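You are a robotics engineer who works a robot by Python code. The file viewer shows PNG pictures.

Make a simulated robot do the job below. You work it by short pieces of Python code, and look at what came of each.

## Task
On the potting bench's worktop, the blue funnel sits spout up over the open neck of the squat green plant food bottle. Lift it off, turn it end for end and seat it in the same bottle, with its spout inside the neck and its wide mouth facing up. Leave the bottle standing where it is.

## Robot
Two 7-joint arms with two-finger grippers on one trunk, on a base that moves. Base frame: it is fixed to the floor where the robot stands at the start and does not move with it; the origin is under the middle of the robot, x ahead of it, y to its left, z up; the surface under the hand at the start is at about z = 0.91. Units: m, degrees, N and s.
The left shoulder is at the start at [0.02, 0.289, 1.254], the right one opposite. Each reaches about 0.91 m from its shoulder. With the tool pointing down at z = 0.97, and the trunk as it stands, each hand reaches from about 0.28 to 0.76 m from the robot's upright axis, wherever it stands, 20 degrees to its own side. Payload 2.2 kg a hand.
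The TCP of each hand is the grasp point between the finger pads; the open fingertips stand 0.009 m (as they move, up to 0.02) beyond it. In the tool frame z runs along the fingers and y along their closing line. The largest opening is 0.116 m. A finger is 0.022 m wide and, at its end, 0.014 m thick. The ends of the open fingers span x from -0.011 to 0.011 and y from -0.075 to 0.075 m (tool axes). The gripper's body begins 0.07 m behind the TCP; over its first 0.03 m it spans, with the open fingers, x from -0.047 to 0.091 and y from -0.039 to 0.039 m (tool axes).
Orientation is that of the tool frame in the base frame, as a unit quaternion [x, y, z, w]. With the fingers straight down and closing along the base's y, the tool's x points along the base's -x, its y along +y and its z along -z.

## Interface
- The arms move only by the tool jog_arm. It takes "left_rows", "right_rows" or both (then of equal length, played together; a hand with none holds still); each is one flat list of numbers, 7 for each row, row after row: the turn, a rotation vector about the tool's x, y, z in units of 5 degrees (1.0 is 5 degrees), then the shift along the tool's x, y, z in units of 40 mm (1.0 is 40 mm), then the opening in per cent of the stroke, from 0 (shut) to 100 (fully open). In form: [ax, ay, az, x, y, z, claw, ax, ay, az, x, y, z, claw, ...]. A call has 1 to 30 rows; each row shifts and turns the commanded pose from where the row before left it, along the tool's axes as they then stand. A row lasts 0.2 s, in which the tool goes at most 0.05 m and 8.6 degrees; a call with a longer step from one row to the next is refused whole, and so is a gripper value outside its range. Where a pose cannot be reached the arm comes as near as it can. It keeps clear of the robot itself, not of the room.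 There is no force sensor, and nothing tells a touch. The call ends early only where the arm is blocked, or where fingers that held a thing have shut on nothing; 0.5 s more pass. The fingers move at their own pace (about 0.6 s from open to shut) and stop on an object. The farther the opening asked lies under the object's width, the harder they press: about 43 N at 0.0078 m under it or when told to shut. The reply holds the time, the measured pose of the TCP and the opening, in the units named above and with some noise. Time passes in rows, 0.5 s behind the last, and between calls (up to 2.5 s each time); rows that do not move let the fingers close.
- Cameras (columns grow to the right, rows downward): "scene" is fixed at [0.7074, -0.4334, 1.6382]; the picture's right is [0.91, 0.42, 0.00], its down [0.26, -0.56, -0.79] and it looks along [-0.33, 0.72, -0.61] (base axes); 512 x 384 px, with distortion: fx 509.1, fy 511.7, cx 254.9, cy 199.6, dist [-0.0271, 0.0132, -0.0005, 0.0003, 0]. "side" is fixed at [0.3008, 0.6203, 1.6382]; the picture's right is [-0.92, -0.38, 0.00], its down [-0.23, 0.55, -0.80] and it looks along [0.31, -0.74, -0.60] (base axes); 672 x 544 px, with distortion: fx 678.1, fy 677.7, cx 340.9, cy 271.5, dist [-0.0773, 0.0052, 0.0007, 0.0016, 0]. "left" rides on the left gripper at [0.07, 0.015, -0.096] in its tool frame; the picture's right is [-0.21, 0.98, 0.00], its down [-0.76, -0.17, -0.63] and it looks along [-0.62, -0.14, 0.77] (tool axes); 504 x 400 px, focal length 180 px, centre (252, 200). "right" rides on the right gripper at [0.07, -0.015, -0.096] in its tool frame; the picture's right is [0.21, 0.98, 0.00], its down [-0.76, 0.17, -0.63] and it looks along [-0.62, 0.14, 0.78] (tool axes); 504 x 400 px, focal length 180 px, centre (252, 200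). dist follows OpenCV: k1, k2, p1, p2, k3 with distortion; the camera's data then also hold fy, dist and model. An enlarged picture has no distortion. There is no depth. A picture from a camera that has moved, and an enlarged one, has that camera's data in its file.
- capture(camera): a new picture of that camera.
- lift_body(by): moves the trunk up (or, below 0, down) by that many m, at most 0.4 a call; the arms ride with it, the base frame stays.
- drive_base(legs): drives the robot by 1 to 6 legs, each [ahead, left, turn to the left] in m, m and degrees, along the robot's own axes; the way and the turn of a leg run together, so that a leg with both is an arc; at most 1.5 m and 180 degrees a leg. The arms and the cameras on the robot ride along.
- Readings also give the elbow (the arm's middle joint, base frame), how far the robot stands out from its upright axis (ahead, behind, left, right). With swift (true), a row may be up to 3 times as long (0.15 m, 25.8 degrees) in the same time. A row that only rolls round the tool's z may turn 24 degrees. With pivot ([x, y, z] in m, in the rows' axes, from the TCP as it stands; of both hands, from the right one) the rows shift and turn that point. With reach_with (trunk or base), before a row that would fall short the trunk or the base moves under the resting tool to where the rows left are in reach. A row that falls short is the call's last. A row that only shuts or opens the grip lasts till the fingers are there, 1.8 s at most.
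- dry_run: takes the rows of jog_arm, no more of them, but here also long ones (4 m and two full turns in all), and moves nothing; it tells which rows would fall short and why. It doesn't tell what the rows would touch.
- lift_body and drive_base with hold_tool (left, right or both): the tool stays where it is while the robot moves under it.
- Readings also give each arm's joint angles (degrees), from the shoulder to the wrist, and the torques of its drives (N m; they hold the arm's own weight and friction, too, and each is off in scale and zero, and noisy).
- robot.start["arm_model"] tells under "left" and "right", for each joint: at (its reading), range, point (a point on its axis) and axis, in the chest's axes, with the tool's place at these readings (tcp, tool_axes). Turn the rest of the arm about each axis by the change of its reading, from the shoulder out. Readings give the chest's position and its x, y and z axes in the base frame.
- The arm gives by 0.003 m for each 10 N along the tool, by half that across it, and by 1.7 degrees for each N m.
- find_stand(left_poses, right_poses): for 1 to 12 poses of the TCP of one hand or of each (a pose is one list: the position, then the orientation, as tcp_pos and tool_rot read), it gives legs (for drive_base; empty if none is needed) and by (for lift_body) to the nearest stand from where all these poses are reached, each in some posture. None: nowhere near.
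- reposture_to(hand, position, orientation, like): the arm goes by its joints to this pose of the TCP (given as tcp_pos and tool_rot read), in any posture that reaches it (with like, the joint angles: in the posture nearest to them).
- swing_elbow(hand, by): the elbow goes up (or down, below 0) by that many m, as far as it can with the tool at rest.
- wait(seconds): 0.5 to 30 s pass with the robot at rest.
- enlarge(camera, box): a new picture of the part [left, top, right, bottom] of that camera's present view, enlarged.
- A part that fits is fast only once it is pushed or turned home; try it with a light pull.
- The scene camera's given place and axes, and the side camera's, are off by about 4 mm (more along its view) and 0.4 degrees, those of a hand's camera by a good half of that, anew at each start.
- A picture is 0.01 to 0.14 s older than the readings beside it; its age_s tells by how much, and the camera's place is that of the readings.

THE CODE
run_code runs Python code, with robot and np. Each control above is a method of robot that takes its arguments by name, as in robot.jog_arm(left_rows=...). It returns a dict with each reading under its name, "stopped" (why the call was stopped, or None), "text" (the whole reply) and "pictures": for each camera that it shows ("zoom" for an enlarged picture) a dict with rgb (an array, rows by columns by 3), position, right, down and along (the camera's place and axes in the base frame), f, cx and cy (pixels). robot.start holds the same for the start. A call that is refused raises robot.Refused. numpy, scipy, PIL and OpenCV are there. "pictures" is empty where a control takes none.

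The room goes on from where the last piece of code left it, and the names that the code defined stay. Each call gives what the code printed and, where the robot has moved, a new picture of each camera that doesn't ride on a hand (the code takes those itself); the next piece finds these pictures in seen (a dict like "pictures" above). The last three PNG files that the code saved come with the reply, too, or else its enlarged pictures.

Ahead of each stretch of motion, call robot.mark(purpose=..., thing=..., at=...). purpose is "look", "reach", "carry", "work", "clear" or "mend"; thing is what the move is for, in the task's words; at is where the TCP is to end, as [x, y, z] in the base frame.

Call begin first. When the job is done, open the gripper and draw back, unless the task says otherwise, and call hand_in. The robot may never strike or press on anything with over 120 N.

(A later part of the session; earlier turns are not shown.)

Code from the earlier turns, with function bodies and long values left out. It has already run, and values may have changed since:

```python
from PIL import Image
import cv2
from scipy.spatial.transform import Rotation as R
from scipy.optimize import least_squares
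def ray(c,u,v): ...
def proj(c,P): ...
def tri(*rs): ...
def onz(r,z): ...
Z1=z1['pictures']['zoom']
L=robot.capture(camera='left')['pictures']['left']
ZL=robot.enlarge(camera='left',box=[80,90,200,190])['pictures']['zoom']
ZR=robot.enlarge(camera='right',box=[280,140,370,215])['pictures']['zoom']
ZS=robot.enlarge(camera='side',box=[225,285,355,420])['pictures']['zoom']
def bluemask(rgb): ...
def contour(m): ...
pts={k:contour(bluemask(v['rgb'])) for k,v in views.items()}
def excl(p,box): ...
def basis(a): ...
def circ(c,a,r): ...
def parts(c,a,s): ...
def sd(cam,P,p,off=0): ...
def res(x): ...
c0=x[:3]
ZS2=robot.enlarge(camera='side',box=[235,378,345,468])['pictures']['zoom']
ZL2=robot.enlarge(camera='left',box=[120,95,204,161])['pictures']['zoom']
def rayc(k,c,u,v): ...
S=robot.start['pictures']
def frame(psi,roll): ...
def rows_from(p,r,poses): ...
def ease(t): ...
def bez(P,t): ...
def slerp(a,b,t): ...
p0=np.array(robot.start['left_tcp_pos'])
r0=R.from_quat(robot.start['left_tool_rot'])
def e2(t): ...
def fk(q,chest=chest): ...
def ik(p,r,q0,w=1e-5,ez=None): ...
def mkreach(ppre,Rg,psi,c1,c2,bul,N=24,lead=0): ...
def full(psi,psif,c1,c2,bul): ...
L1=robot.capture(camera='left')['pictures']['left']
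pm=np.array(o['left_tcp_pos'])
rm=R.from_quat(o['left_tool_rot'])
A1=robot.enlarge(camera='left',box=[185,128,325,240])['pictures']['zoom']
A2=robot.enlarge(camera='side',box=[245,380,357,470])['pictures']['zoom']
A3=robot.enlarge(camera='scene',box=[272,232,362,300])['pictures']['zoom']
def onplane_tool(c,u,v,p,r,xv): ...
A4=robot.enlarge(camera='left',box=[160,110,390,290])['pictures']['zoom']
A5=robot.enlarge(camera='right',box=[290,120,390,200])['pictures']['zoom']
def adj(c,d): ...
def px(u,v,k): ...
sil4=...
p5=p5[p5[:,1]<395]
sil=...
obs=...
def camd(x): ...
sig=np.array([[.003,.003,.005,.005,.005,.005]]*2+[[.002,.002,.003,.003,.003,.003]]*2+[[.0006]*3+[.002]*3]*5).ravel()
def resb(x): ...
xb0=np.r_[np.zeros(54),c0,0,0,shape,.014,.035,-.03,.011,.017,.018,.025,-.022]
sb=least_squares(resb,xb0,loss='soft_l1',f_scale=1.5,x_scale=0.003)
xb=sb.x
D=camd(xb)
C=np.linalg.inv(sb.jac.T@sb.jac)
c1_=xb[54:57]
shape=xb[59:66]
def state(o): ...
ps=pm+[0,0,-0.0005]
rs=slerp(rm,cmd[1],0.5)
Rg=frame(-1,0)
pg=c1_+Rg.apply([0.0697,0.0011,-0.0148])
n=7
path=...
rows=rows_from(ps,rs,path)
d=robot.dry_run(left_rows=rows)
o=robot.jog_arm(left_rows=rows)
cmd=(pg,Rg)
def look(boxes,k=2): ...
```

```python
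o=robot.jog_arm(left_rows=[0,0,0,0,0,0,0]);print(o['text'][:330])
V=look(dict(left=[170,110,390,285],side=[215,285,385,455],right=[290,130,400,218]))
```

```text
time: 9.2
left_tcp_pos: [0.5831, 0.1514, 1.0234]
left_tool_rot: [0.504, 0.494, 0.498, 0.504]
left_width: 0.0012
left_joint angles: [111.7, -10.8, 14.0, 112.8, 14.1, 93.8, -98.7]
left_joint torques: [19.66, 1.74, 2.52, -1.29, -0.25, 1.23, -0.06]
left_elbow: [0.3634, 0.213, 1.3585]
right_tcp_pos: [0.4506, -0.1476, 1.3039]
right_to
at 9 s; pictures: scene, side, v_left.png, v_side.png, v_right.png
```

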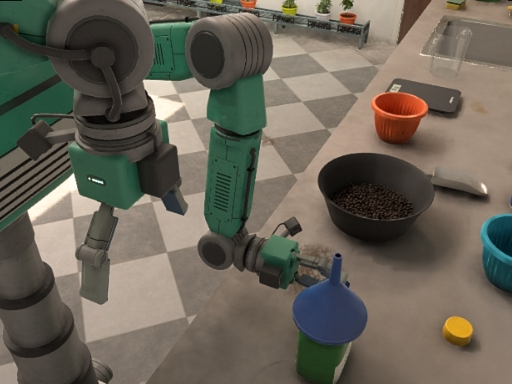

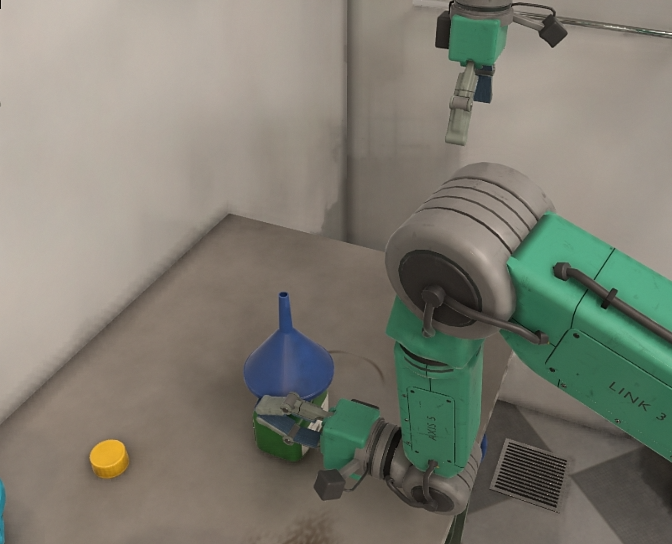

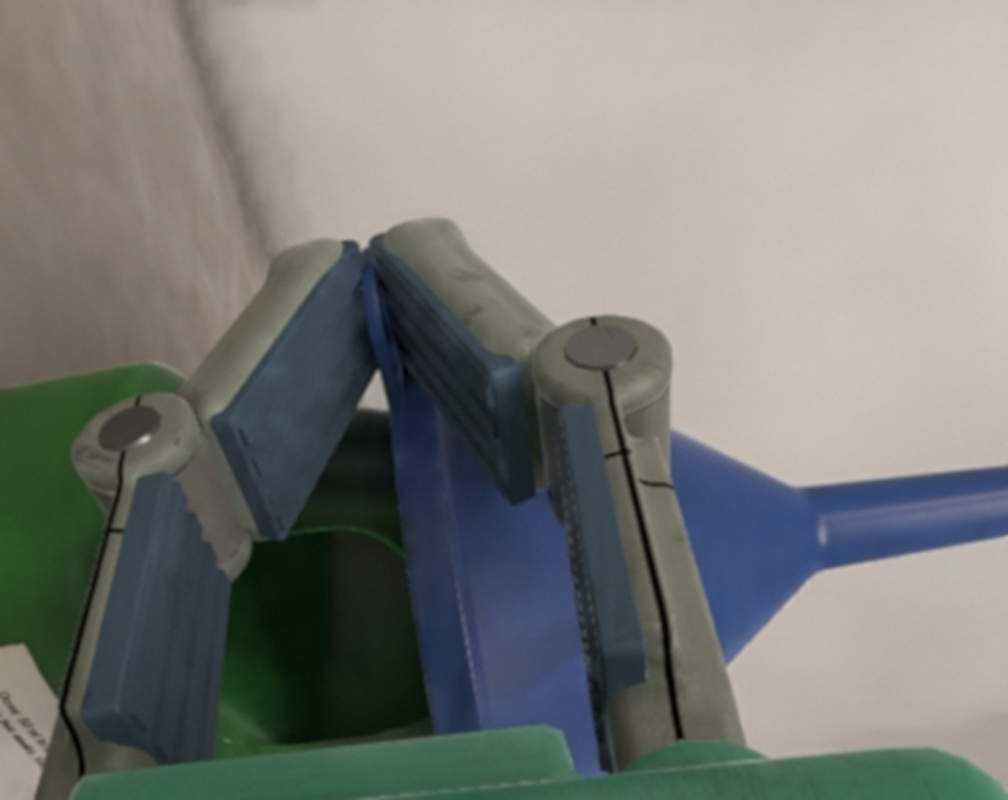

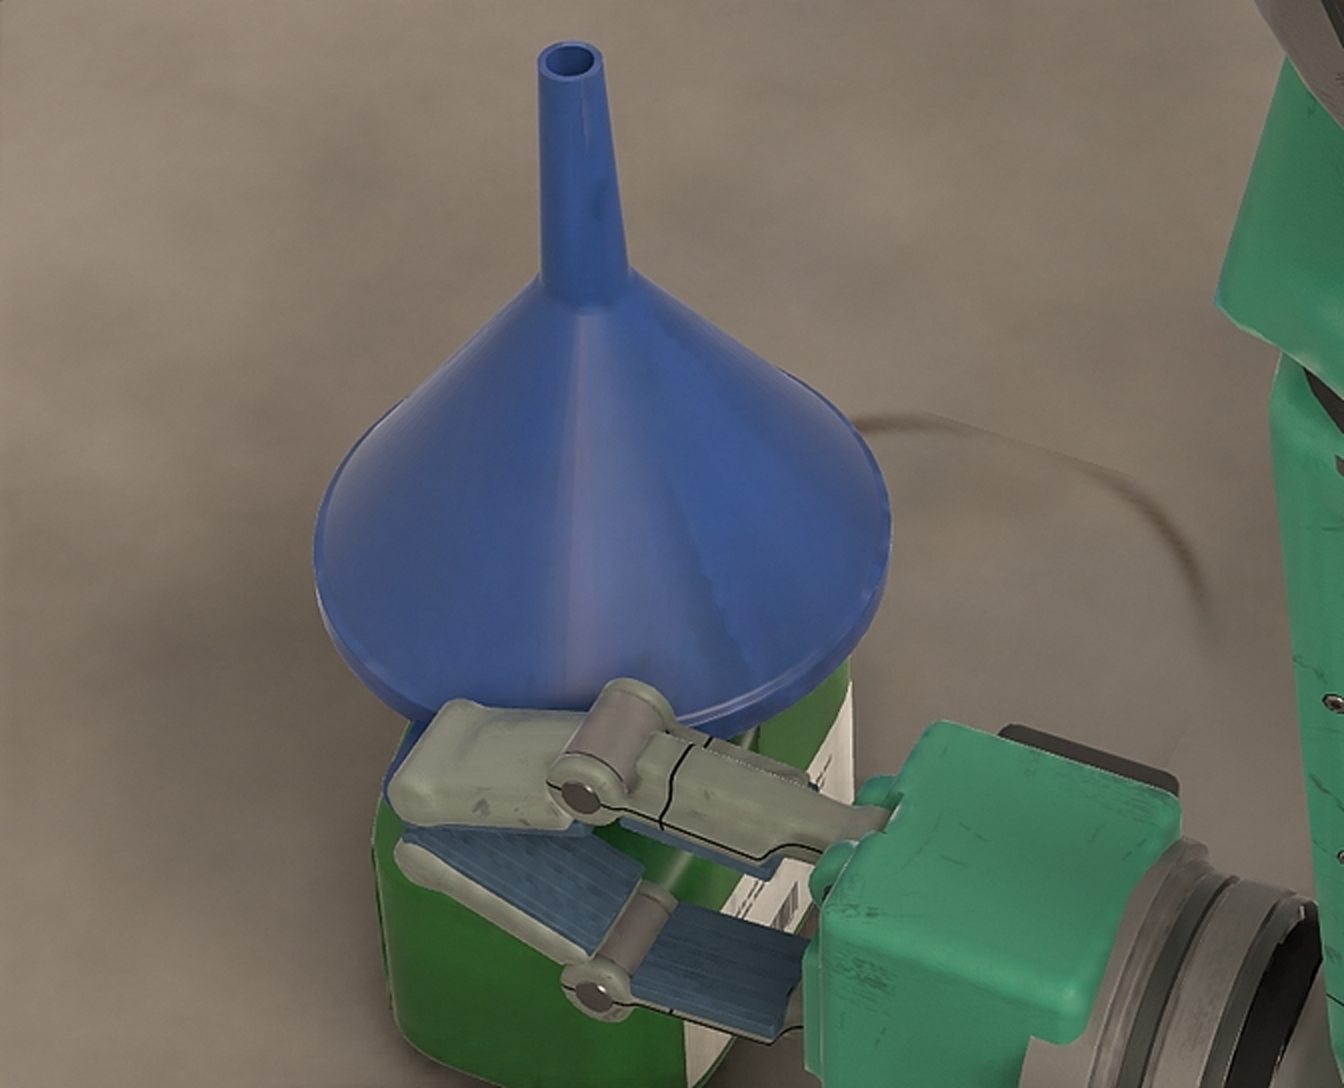

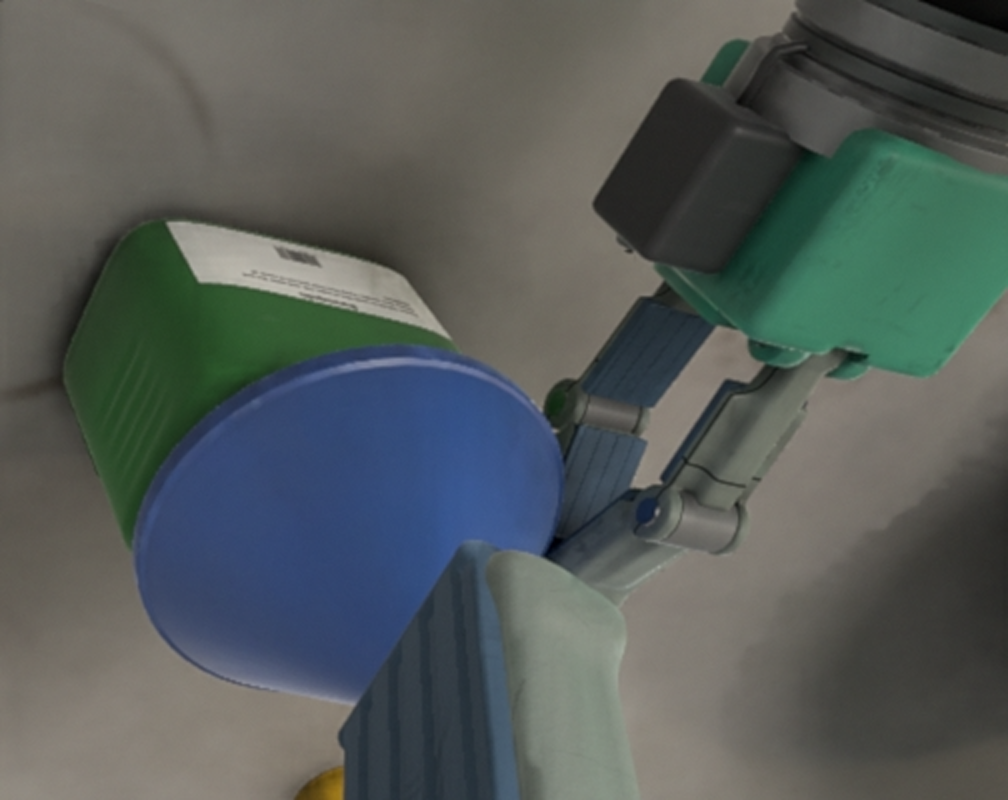

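```python
pg=(pg+state(o)[0]+np.array([0.584,0.1517,1.0242]))/3
pl=pg+[0,0,0.085];n=7
path=[(pg+(pl-pg)*ease(i/n),Rg,0) for i in range(1,n+1)]
rows=rows_from(pg,Rg,path)
d=robot.dry_run(left_rows=rows);assert 'every row' in d['text'],d['text']
robot.mark(purpose='carry',thing='blue funnel',at=[float(v) for v in pl])
o=robot.jog_arm(left_rows=rows);print(o['stopped'],o['text'][:330]);cmd=(pl,Rg)
V=look(dict(left=[120,100,420,340],side=[190,220,400,470],scene=[255,190,425,384]))
```

```text
None time: 11.1
left_tcp_pos: [0.5818, 0.1514, 1.1091]
left_tool_rot: [0.504, 0.493, 0.498, 0.504]
left_width: 0.0012
left_joint angles: [125.4, -8.1, 17.8, 120.8, 15.7, 88.5, -101.1]
left_joint torques: [18.81, 3.06, 2.11, -2.47, -0.23, 1.55, -0.07]
left_elbow: [0.3298, 0.2276, 1.4346]
right_tcp_pos: [0.4508, -0.1475, 1.3037]
right_
at 11 s; pictures: scene, side, v_left.png, v_side.png, v_scene.png
```

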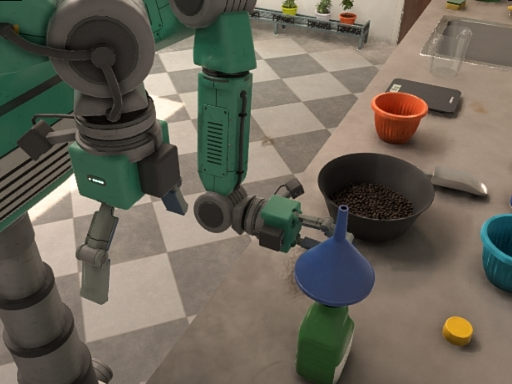

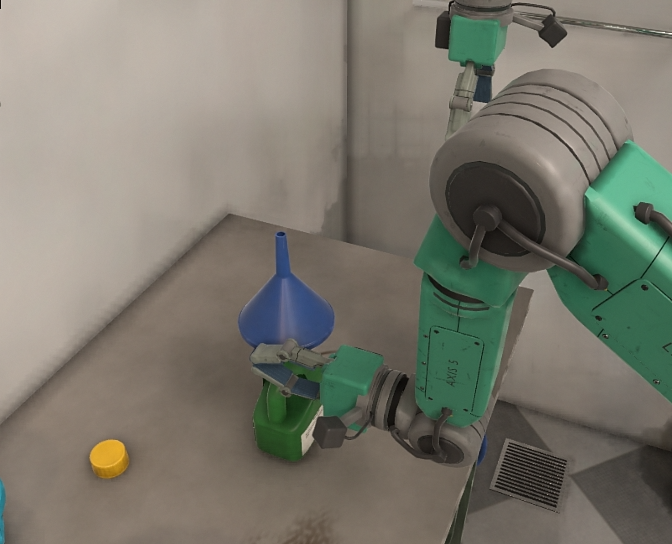

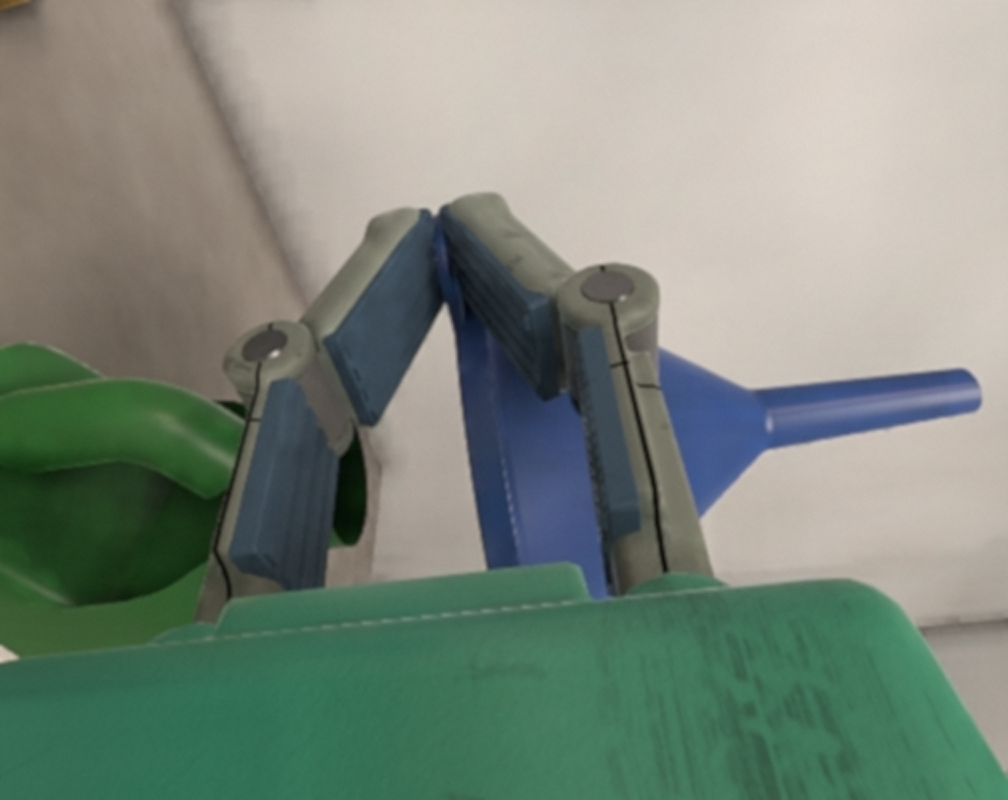

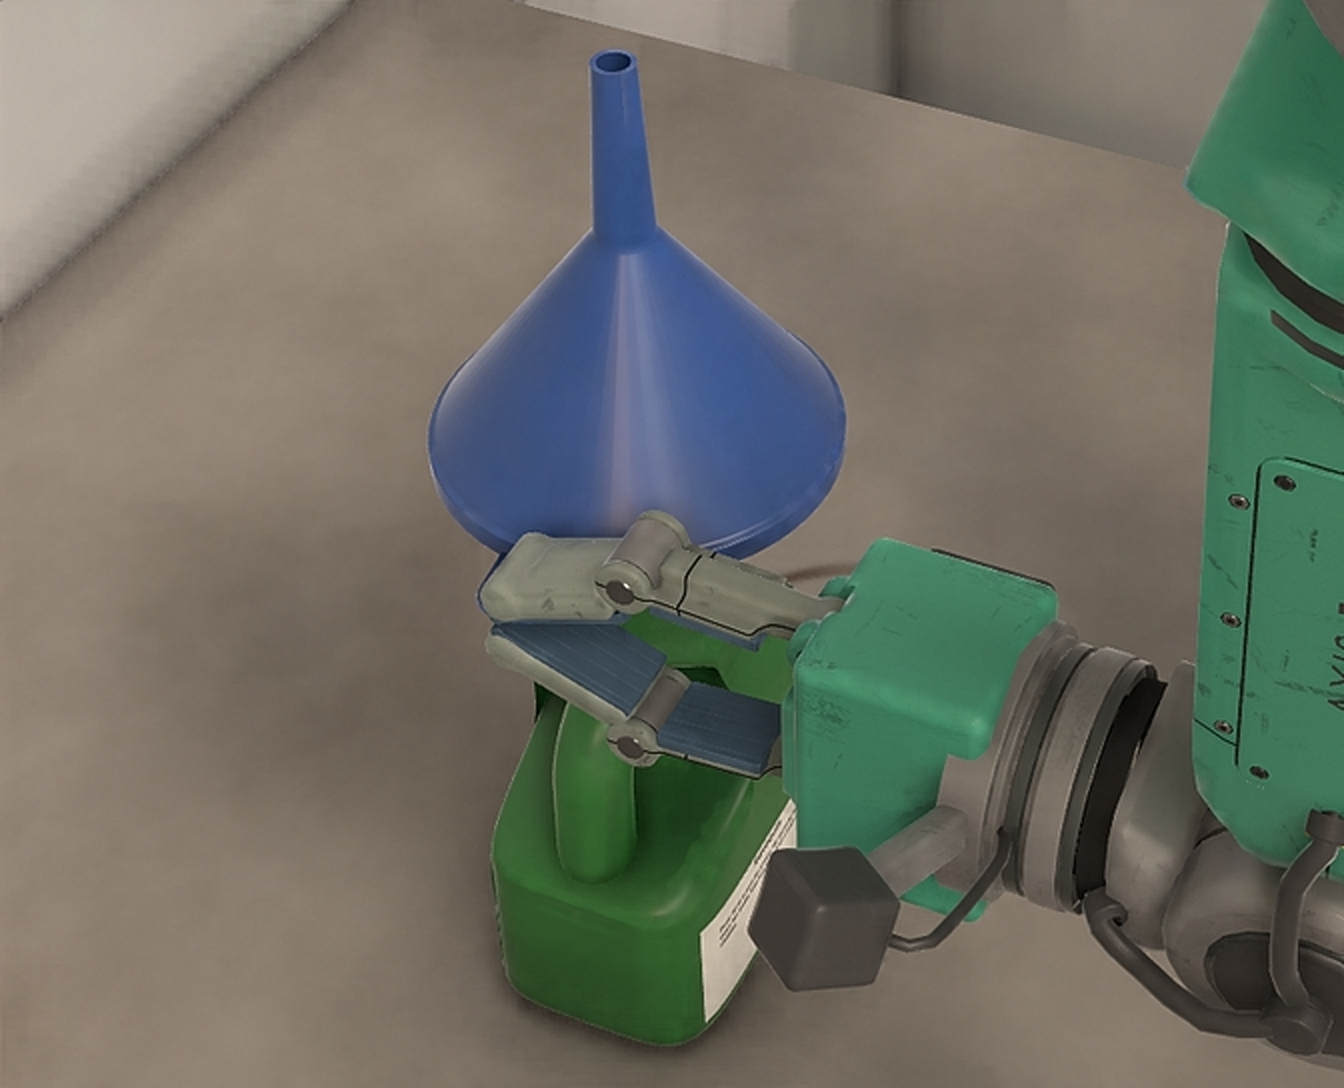

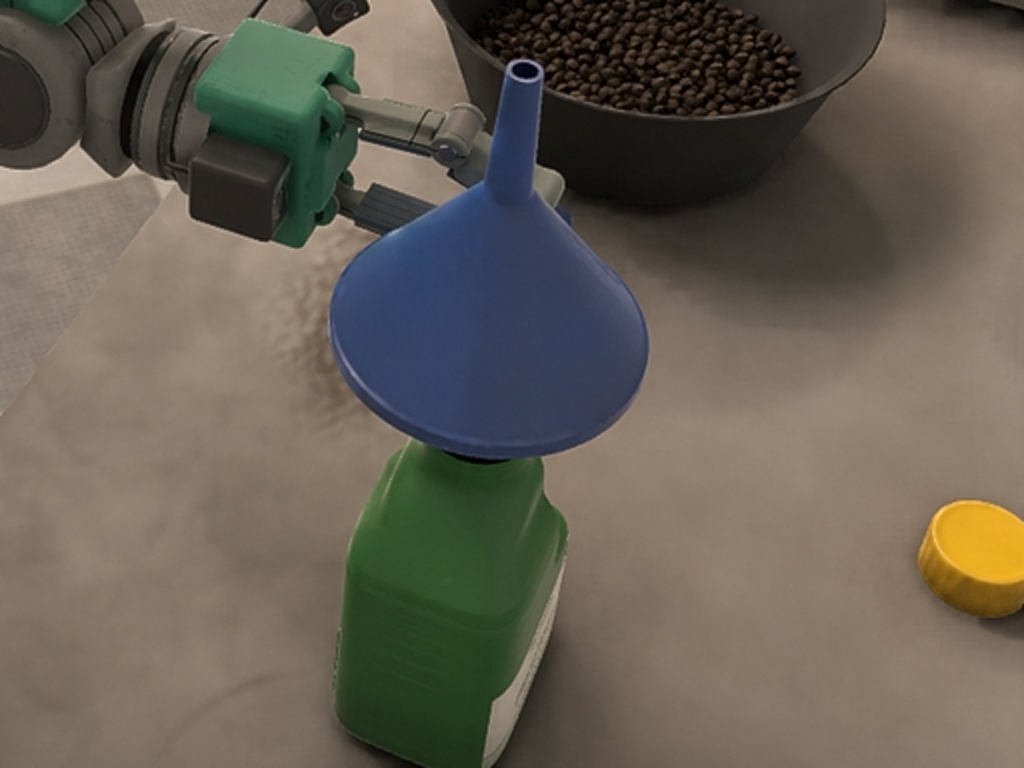

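```python
for z in (1.06,1.07,1.08):
    P=onz(ray(adj(V['scene'],D['scene']),*px(485,463,2)),z);print(z,np.hypot(*(P-c1_)[:2]))
rel=Rg.inv().apply(c1_-pg);print(rel)
psif=-18;Rf=frame(psif,-180);pf=np.array([c1_[0],c1_[1],1.228])-Rf.apply(rel)
n=27;wv=np.minimum(1,np.minimum(np.arange(1,n+1),np.arange(n,0,-1))/4.5);ss=np.cumsum(wv)/wv.sum()
path=[(bez([pl,pl+[0,-0.02,0.05],pf+[0.005,0.045,0.005],pf],s_),frame(-1+(psif+1)*s_,-180*s_),0) for s_ in ss]
FP=np.vstack(parts(rel,np.array([0,1.,0]),shape))
low=[(p+r.apply(FP))[:,2].min() for p,r,g in path];print(np.round(low,3))
rows=rows_from(pl,Rg,path);A=np.array(rows).reshape(-1,7);print((np.linalg.norm(A[:,:3],axis=1)*5).max())
d=robot.dry_run(left_rows=rows_from(pl,Rg,path+[(pf-[0,0,0.1],Rf,0),(pf-[0,0,0.1]+Rf.apply([0.01,0,-0.08]),Rf,30)]));print(d['text']);assert 'every row' in d['text'] and min(low)>1.1
robot.mark(purpose='carry',thing='blue funnel',at=[float(v) for v in pf])
o=robot.jog_arm(left_rows=rows);print(o['stopped'],o['text'][:330]);cmd=(pf,Rf);print(pf,Rf.as_quat())
V=look(dict(left=[170,110,450,330],side=[190,200,400,470],scene=[255,170,425,384]))
```

```text
1.06 0.017937553285136763
1.07 0.026467805828840042
1.08 0.035113926606278587
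[-0.0694 -0.0003  0.015 ]
[1.111 1.114 1.12  1.127 1.136 1.144 1.153 1.161 1.169 1.177 1.184 1.192
 1.198 1.204 1.209 1.213 1.209 1.195 1.181 1.166 1.153 1.139 1.127 1.117
 1.11  1.106 1.103]
7.711839779613664
every row is in reach
None time: 16.9
left_tcp_pos: [0.5614, 0.0209, 1.2268]
left_tool_rot: [0.413, -0.572, 0.574, -0.415]
left_width: 0.0012
left_joint angles: [94.8, 25.8, 80.6, 121.8, -2.5, 77.7, 8.6]
left_joint torques: [20.44, -0.19, 10.57, 0.32, -1.25, 0.23, 0.07]
left_elbow: [0.3589, 0.4185, 1.2771]
right_tcp_pos: [0.4507, -0.1473, 1.3039]
right_to
[0.5617 0.0207 1.2277] [-0.4156  0.5721 -0.5721  0.4156]
at 17 s; pictures: scene, side, v_left.png, v_side.png, v_scene.png
```

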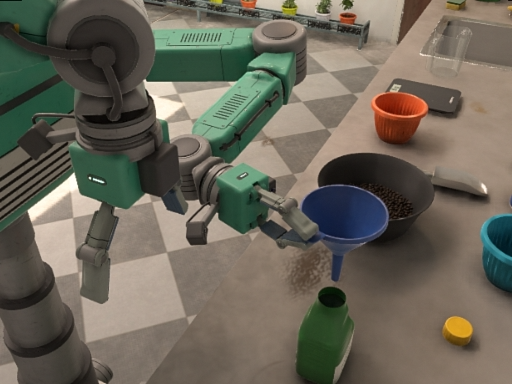

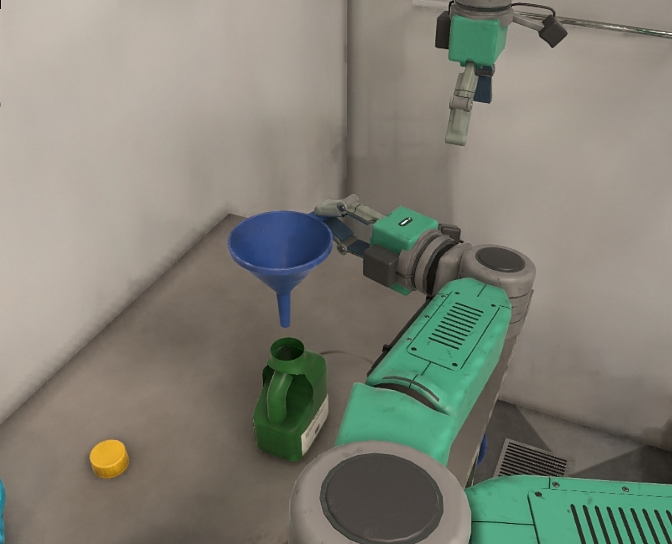

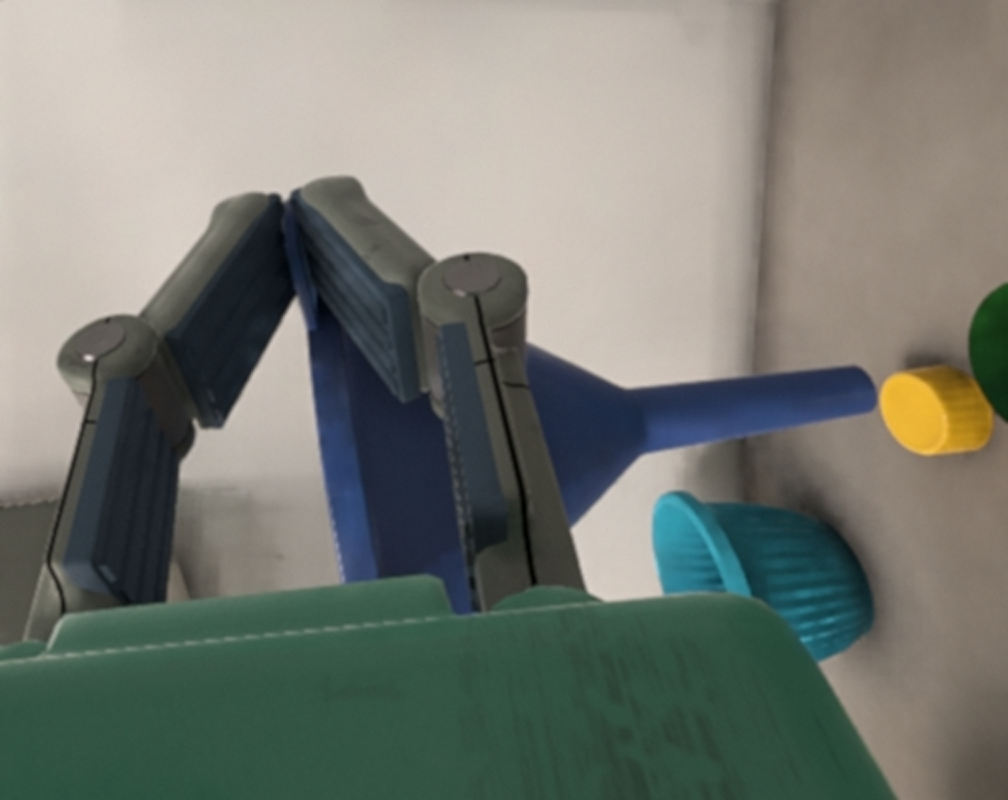

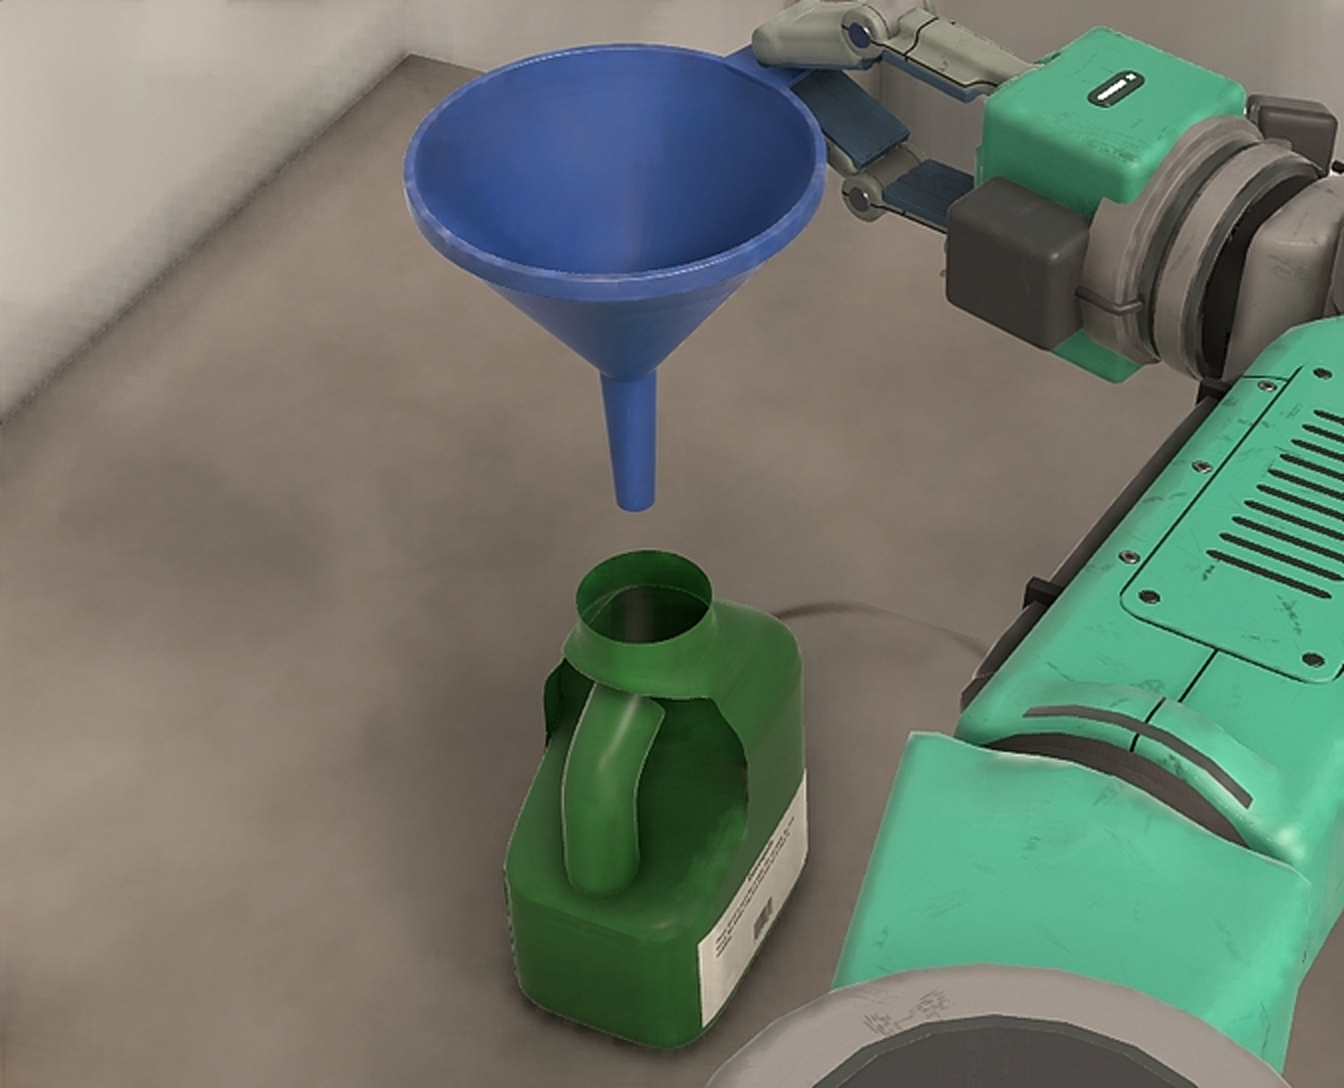

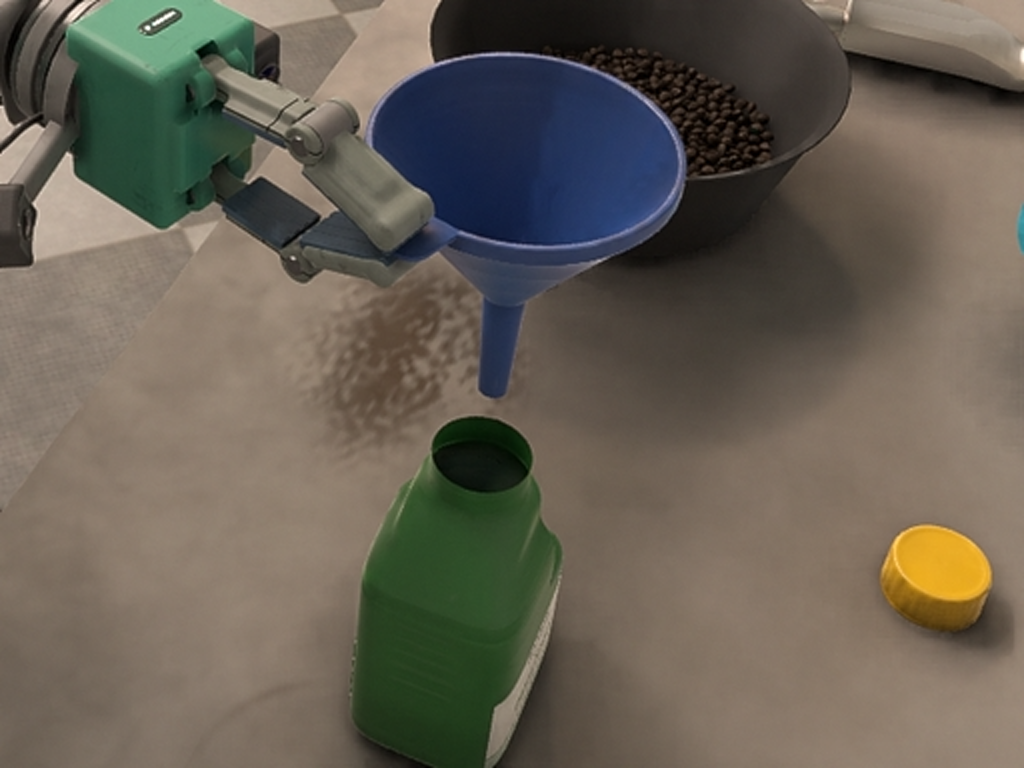

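```python
cs=adj(V['side'],D['side']);cc=adj(V['scene'],D['scene'])
ns=np.array([px(u,v,2) for u,v in [(576,600),(645,550),(713,594),(645,644),(595,567),(692,562),(694,628),(596,631)]])
nc=np.array([px(u,v,2) for u,v in [(431,449),(478,416),(533,458),(486,492),(447,425),(518,430),(446,479),(520,483)]])
f=lambda x:np.r_[sd(cs,[circ(x[:3],np.array([0,0,1.]),x[3])],ns),sd(cc,[circ(x[:3],np.array([0,0,1.]),x[3])],nc)]
sn=least_squares(f,[.597,.082,1.065,.02]);neck=sn.x;print('neck',neck,sn.fun.round(1))
def fitfunnel(items,c):
    def f(x):
        a=np.array([x[3],x[4],-1]);a/=np.linalg.norm(a);P=parts(x[:3],a,shape)
        return np.concatenate([sd(cam,P,p)+.5 for cam,p in items])
    s=least_squares(f,np.r_[c,0,0],loss='cauchy',x_scale=.01);print('rim centre',s.x[:3],'tilt deg',np.degrees(s.x[3:]),'med',np.median(np.abs(s.fun)));return s.x
ps_=excl(contour(bluemask(V['side']['rgb'])),[355,0,672,85]);pc_=excl(contour(bluemask(V['scene']['rgb'])),[0,65,232,140])
xf=fitfunnel([(cs,ps_[::3]),(cc,pc_[::3])],[.597,.082,1.227])
```

```text
neck [0.5977 0.082  1.063  0.021 ] [-0.   0.   0.3  0.  -0.1 -0.3  0.4 -0.6 -0.1  0.1  0.4 -0.4 -0.7  0.5
  0.2  0.1]
rim centre [0.597  0.0824 1.2275] tilt deg [0.4412 0.1357] med 0.38685984973346876
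at 17 s; pictures: none, as the robot has not moved
```

```python
pe=pf+[0.0003,-0.0005,-0.1085];n=11
path=[(pf+(pe-pf)*ease(1-(1-i/n)**1.25),Rf,0) for i in range(1,n+1)]
rows=rows_from(pf,Rf,path)
d=robot.dry_run(left_rows=rows);assert 'every row' in d['text'],d['text']
robot.mark(purpose='carry',thing='blue funnel',at=[float(v) for v in pe])
o=robot.jog_arm(left_rows=rows);print(o['stopped'],o['text'][:330]);cmd=(pe,Rf);print(pe)
Vp=V
V=look(dict(left=[170,110,450,330],side=[200,260,400,470],scene=[265,220,415,384]))
def meas(V,cz):
    it=[]
    for k in ('side','scene'):
        cam=adj(V[k],D[k]);p=contour(bluemask(V[k]['rgb']))
        g=proj(cam,pe+Rf.apply([[0,0,.015],[0,.015,-.01],[0,-.015,-.01],[0,-.03,-.025]]))
        keep=np.linalg.norm(p[:,None]-g[None],axis=2).min(1)>0.024/0.75*cam['f']
        lip=proj(cam,neck[:3]);keep&=np.linalg.norm(p-lip,axis=1)>0.026/0.8*cam['f']
        it.append((cam,p[keep][::3]))
    return fitfunnel(it,[.597,.082,cz])
xf=meas(V,1.119)
```

```text
None time: 19.3
left_tcp_pos: [0.5591, 0.0196, 1.1232]
left_tool_rot: [-0.402, 0.574, -0.572, 0.427]
left_width: 0.0102
left_joint angles: [85.1, 23.9, 72.5, 117.5, -17.7, 78.5, 13.8]
left_joint torques: [15.02, 0.87, 6.76, 0.67, 0.78, 0.35, 0.9]
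left_elbow: [0.3609, 0.4087, 1.2175]
right_tcp_pos: [0.4505, -0.1481, 1.3024]
right_tool
[0.562  0.0202 1.1192]
rim centre [0.5927 0.0718 1.1602] tilt deg [20.8079 31.3676] med 0.42140565129159313
at 19 s; pictures: scene, side, v_left.png, v_side.png, v_scene.png
```

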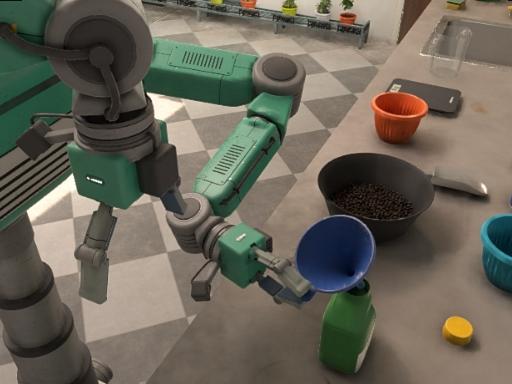

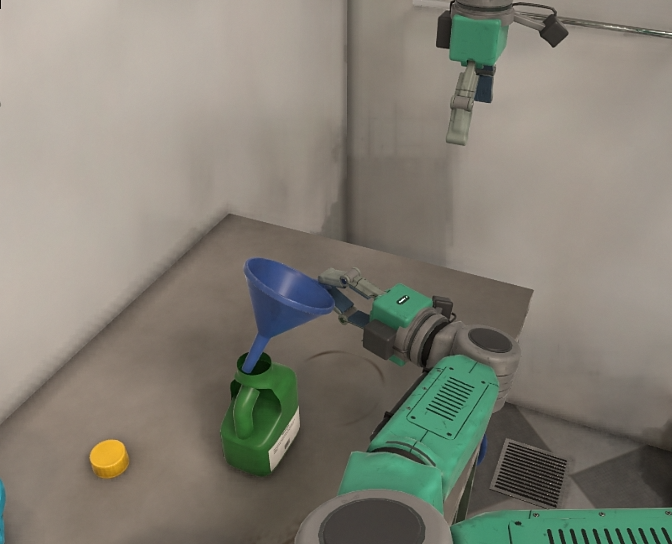

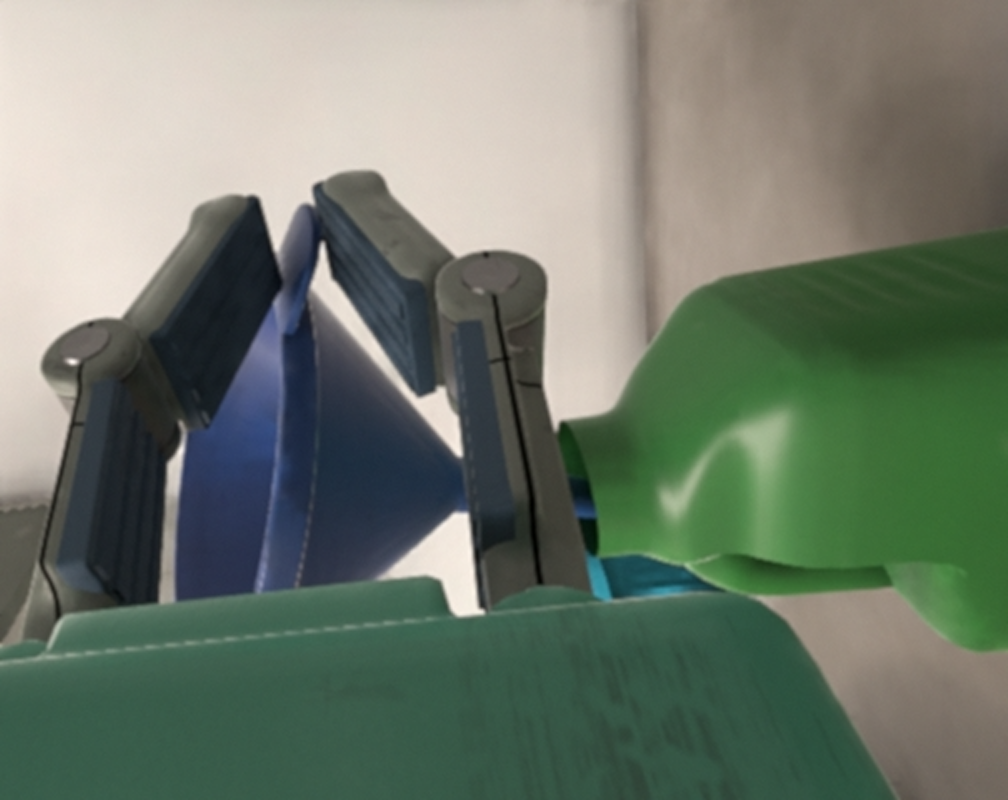

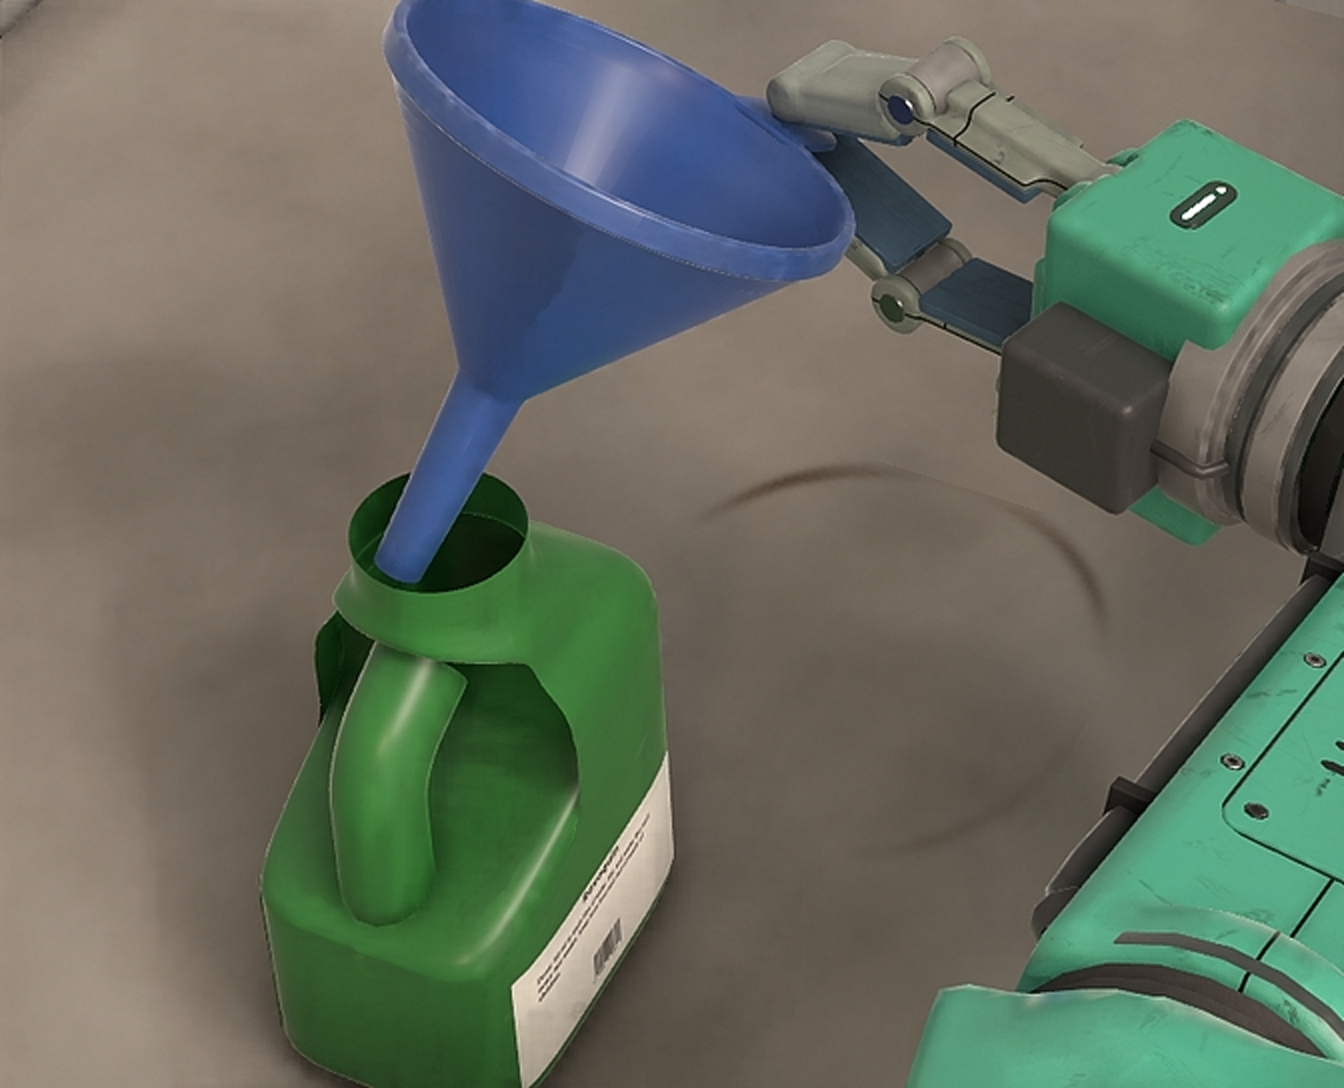

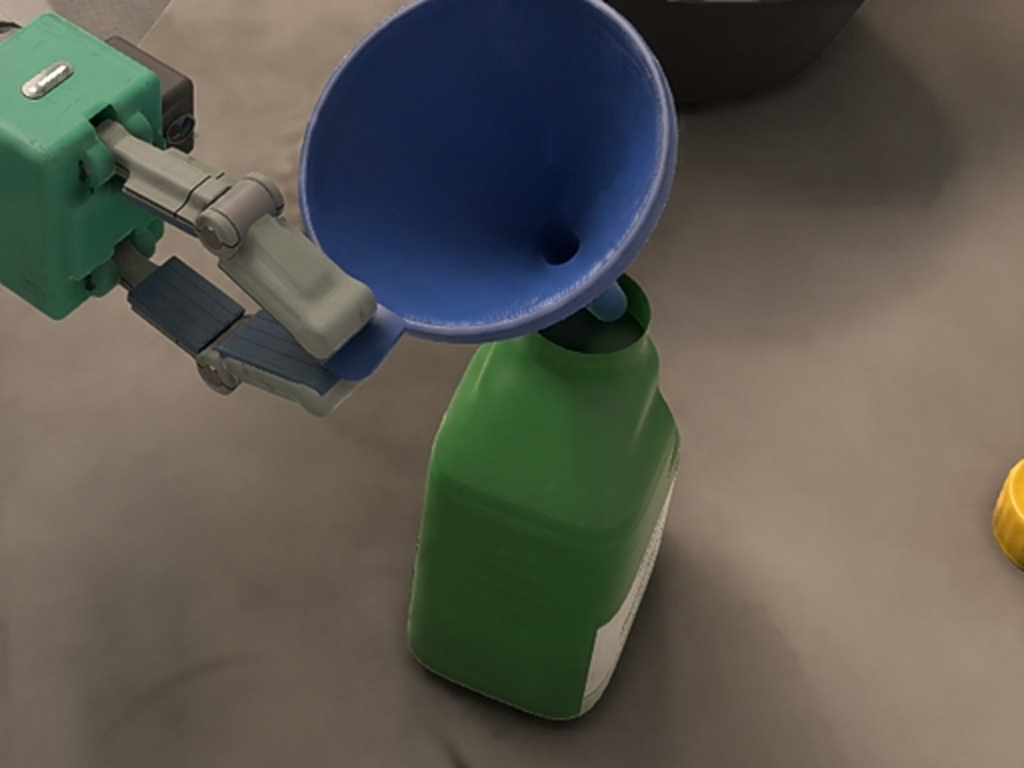

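```python
V3=V
cs=adj(V['side'],D['side']);cc=adj(V['scene'],D['scene'])
ns=np.array([px(u,v,2) for u,v in [(349,535),(375,487),(405,473),(495,477),(529,525),(505,572),(440,593),(375,577)]])
nc=np.array([px(u,v,2) for u,v in [(630,278),(651,313),(635,343),(598,353),(560,346),(540,332)]])
f=lambda x:np.r_[sd(cs,[circ(x[:3],np.array([0,0,1.]),x[3])],ns),sd(cc,[circ(x[:3],np.array([0,0,1.]),x[3])],nc)]
sn=least_squares(f,[.62,.12,1.065,.02]);neck2=sn.x;print('neck',neck2,sn.fun.round(1),neck2-neck)
a=np.array([xf[3],xf[4],-1]);a/=np.linalg.norm(a);tip=xf[:3]+a*shape[6];print('tip',tip,tip-neck2[:3],a)
print('label',[onz(ray(cs,*px(u,v,2)),.9165) for u,v in [(524,1086),(672,862)]])
c_=adj(Vp['side'],D['side']);print('label before',[onz(ray(c_,*px(u,v,2)),.9165) for u,v in [(703,1027),(806,853)]])
print(o['text'])
W=look(dict(side=[205,325,305,405],scene=[315,255,395,315],right=[290,140,430,260]))
```

```text
neck [0.6239 0.1194 1.0632 0.0211] [-0.5  0.9  0.1 -0.6 -0.1  1.6  0.1 -1.  -0.5  0.6  0.7 -0.1 -0.2 -1.1] [0.0262 0.0374 0.0002 0.0001]
tip [0.6305 0.1288 1.0561] [ 0.0066  0.0094 -0.007 ] [ 0.3035  0.4576 -0.8358]
label [array([0.5928, 0.1571, 0.9165]), array([0.5892, 0.0787, 0.9165])]
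label before [array([0.5655, 0.1208, 0.9165]), array([0.5638, 0.04  , 0.9165])]
time: 19.3
left_tcp_pos: [0.5591, 0.0196, 1.1232]
left_tool_rot: [-0.402, 0.574, -0.572, 0.427]
left_width: 0.0102
left_joint angles: [85.1, 23.9, 72.5, 117.5, -17.7, 78.5, 13.8]
left_joint torques: [15.02, 0.87, 6.76, 0.67, 0.78, 0.35, 0.9]
left_elbow: [0.3609, 0.4087, 1.2175]
right_tcp_pos: [0.4505, -0.1481, 1.3024]
right_tool_rot: [0.001, 1.0, 0.0, -0.001]
right_width: 0.1145
right_joint angles: [157.1, 12.4, 37.6, 95.3, -24.2, -74.3, 39.6]
right_joint torques: [15.91, 1.47, 2.62, -7.44, -0.13, 0.01, 0.05]
right_elbow: [0.1799, -0.3501, 1.5791]
left joints allow a turn about the tool's z of: [180.0, -240.0]
trunk travel left (down, up): [-0.398, 0.092]
robot x, y, heading: [-0.0021, -0.0019, 0.2]
stands out: [0.584, 0.275, 0.478, 0.424]
chest position: [0.0034, -0.0015, 1.2537]
chest axes: [[1.0, 0.0, -0.0026], [0.0, 1.0, 0.0008], [0.0026, -0.0008, 1.0]]
at 19 s; pictures: v_side.png, v_scene.png, v_right.png
```

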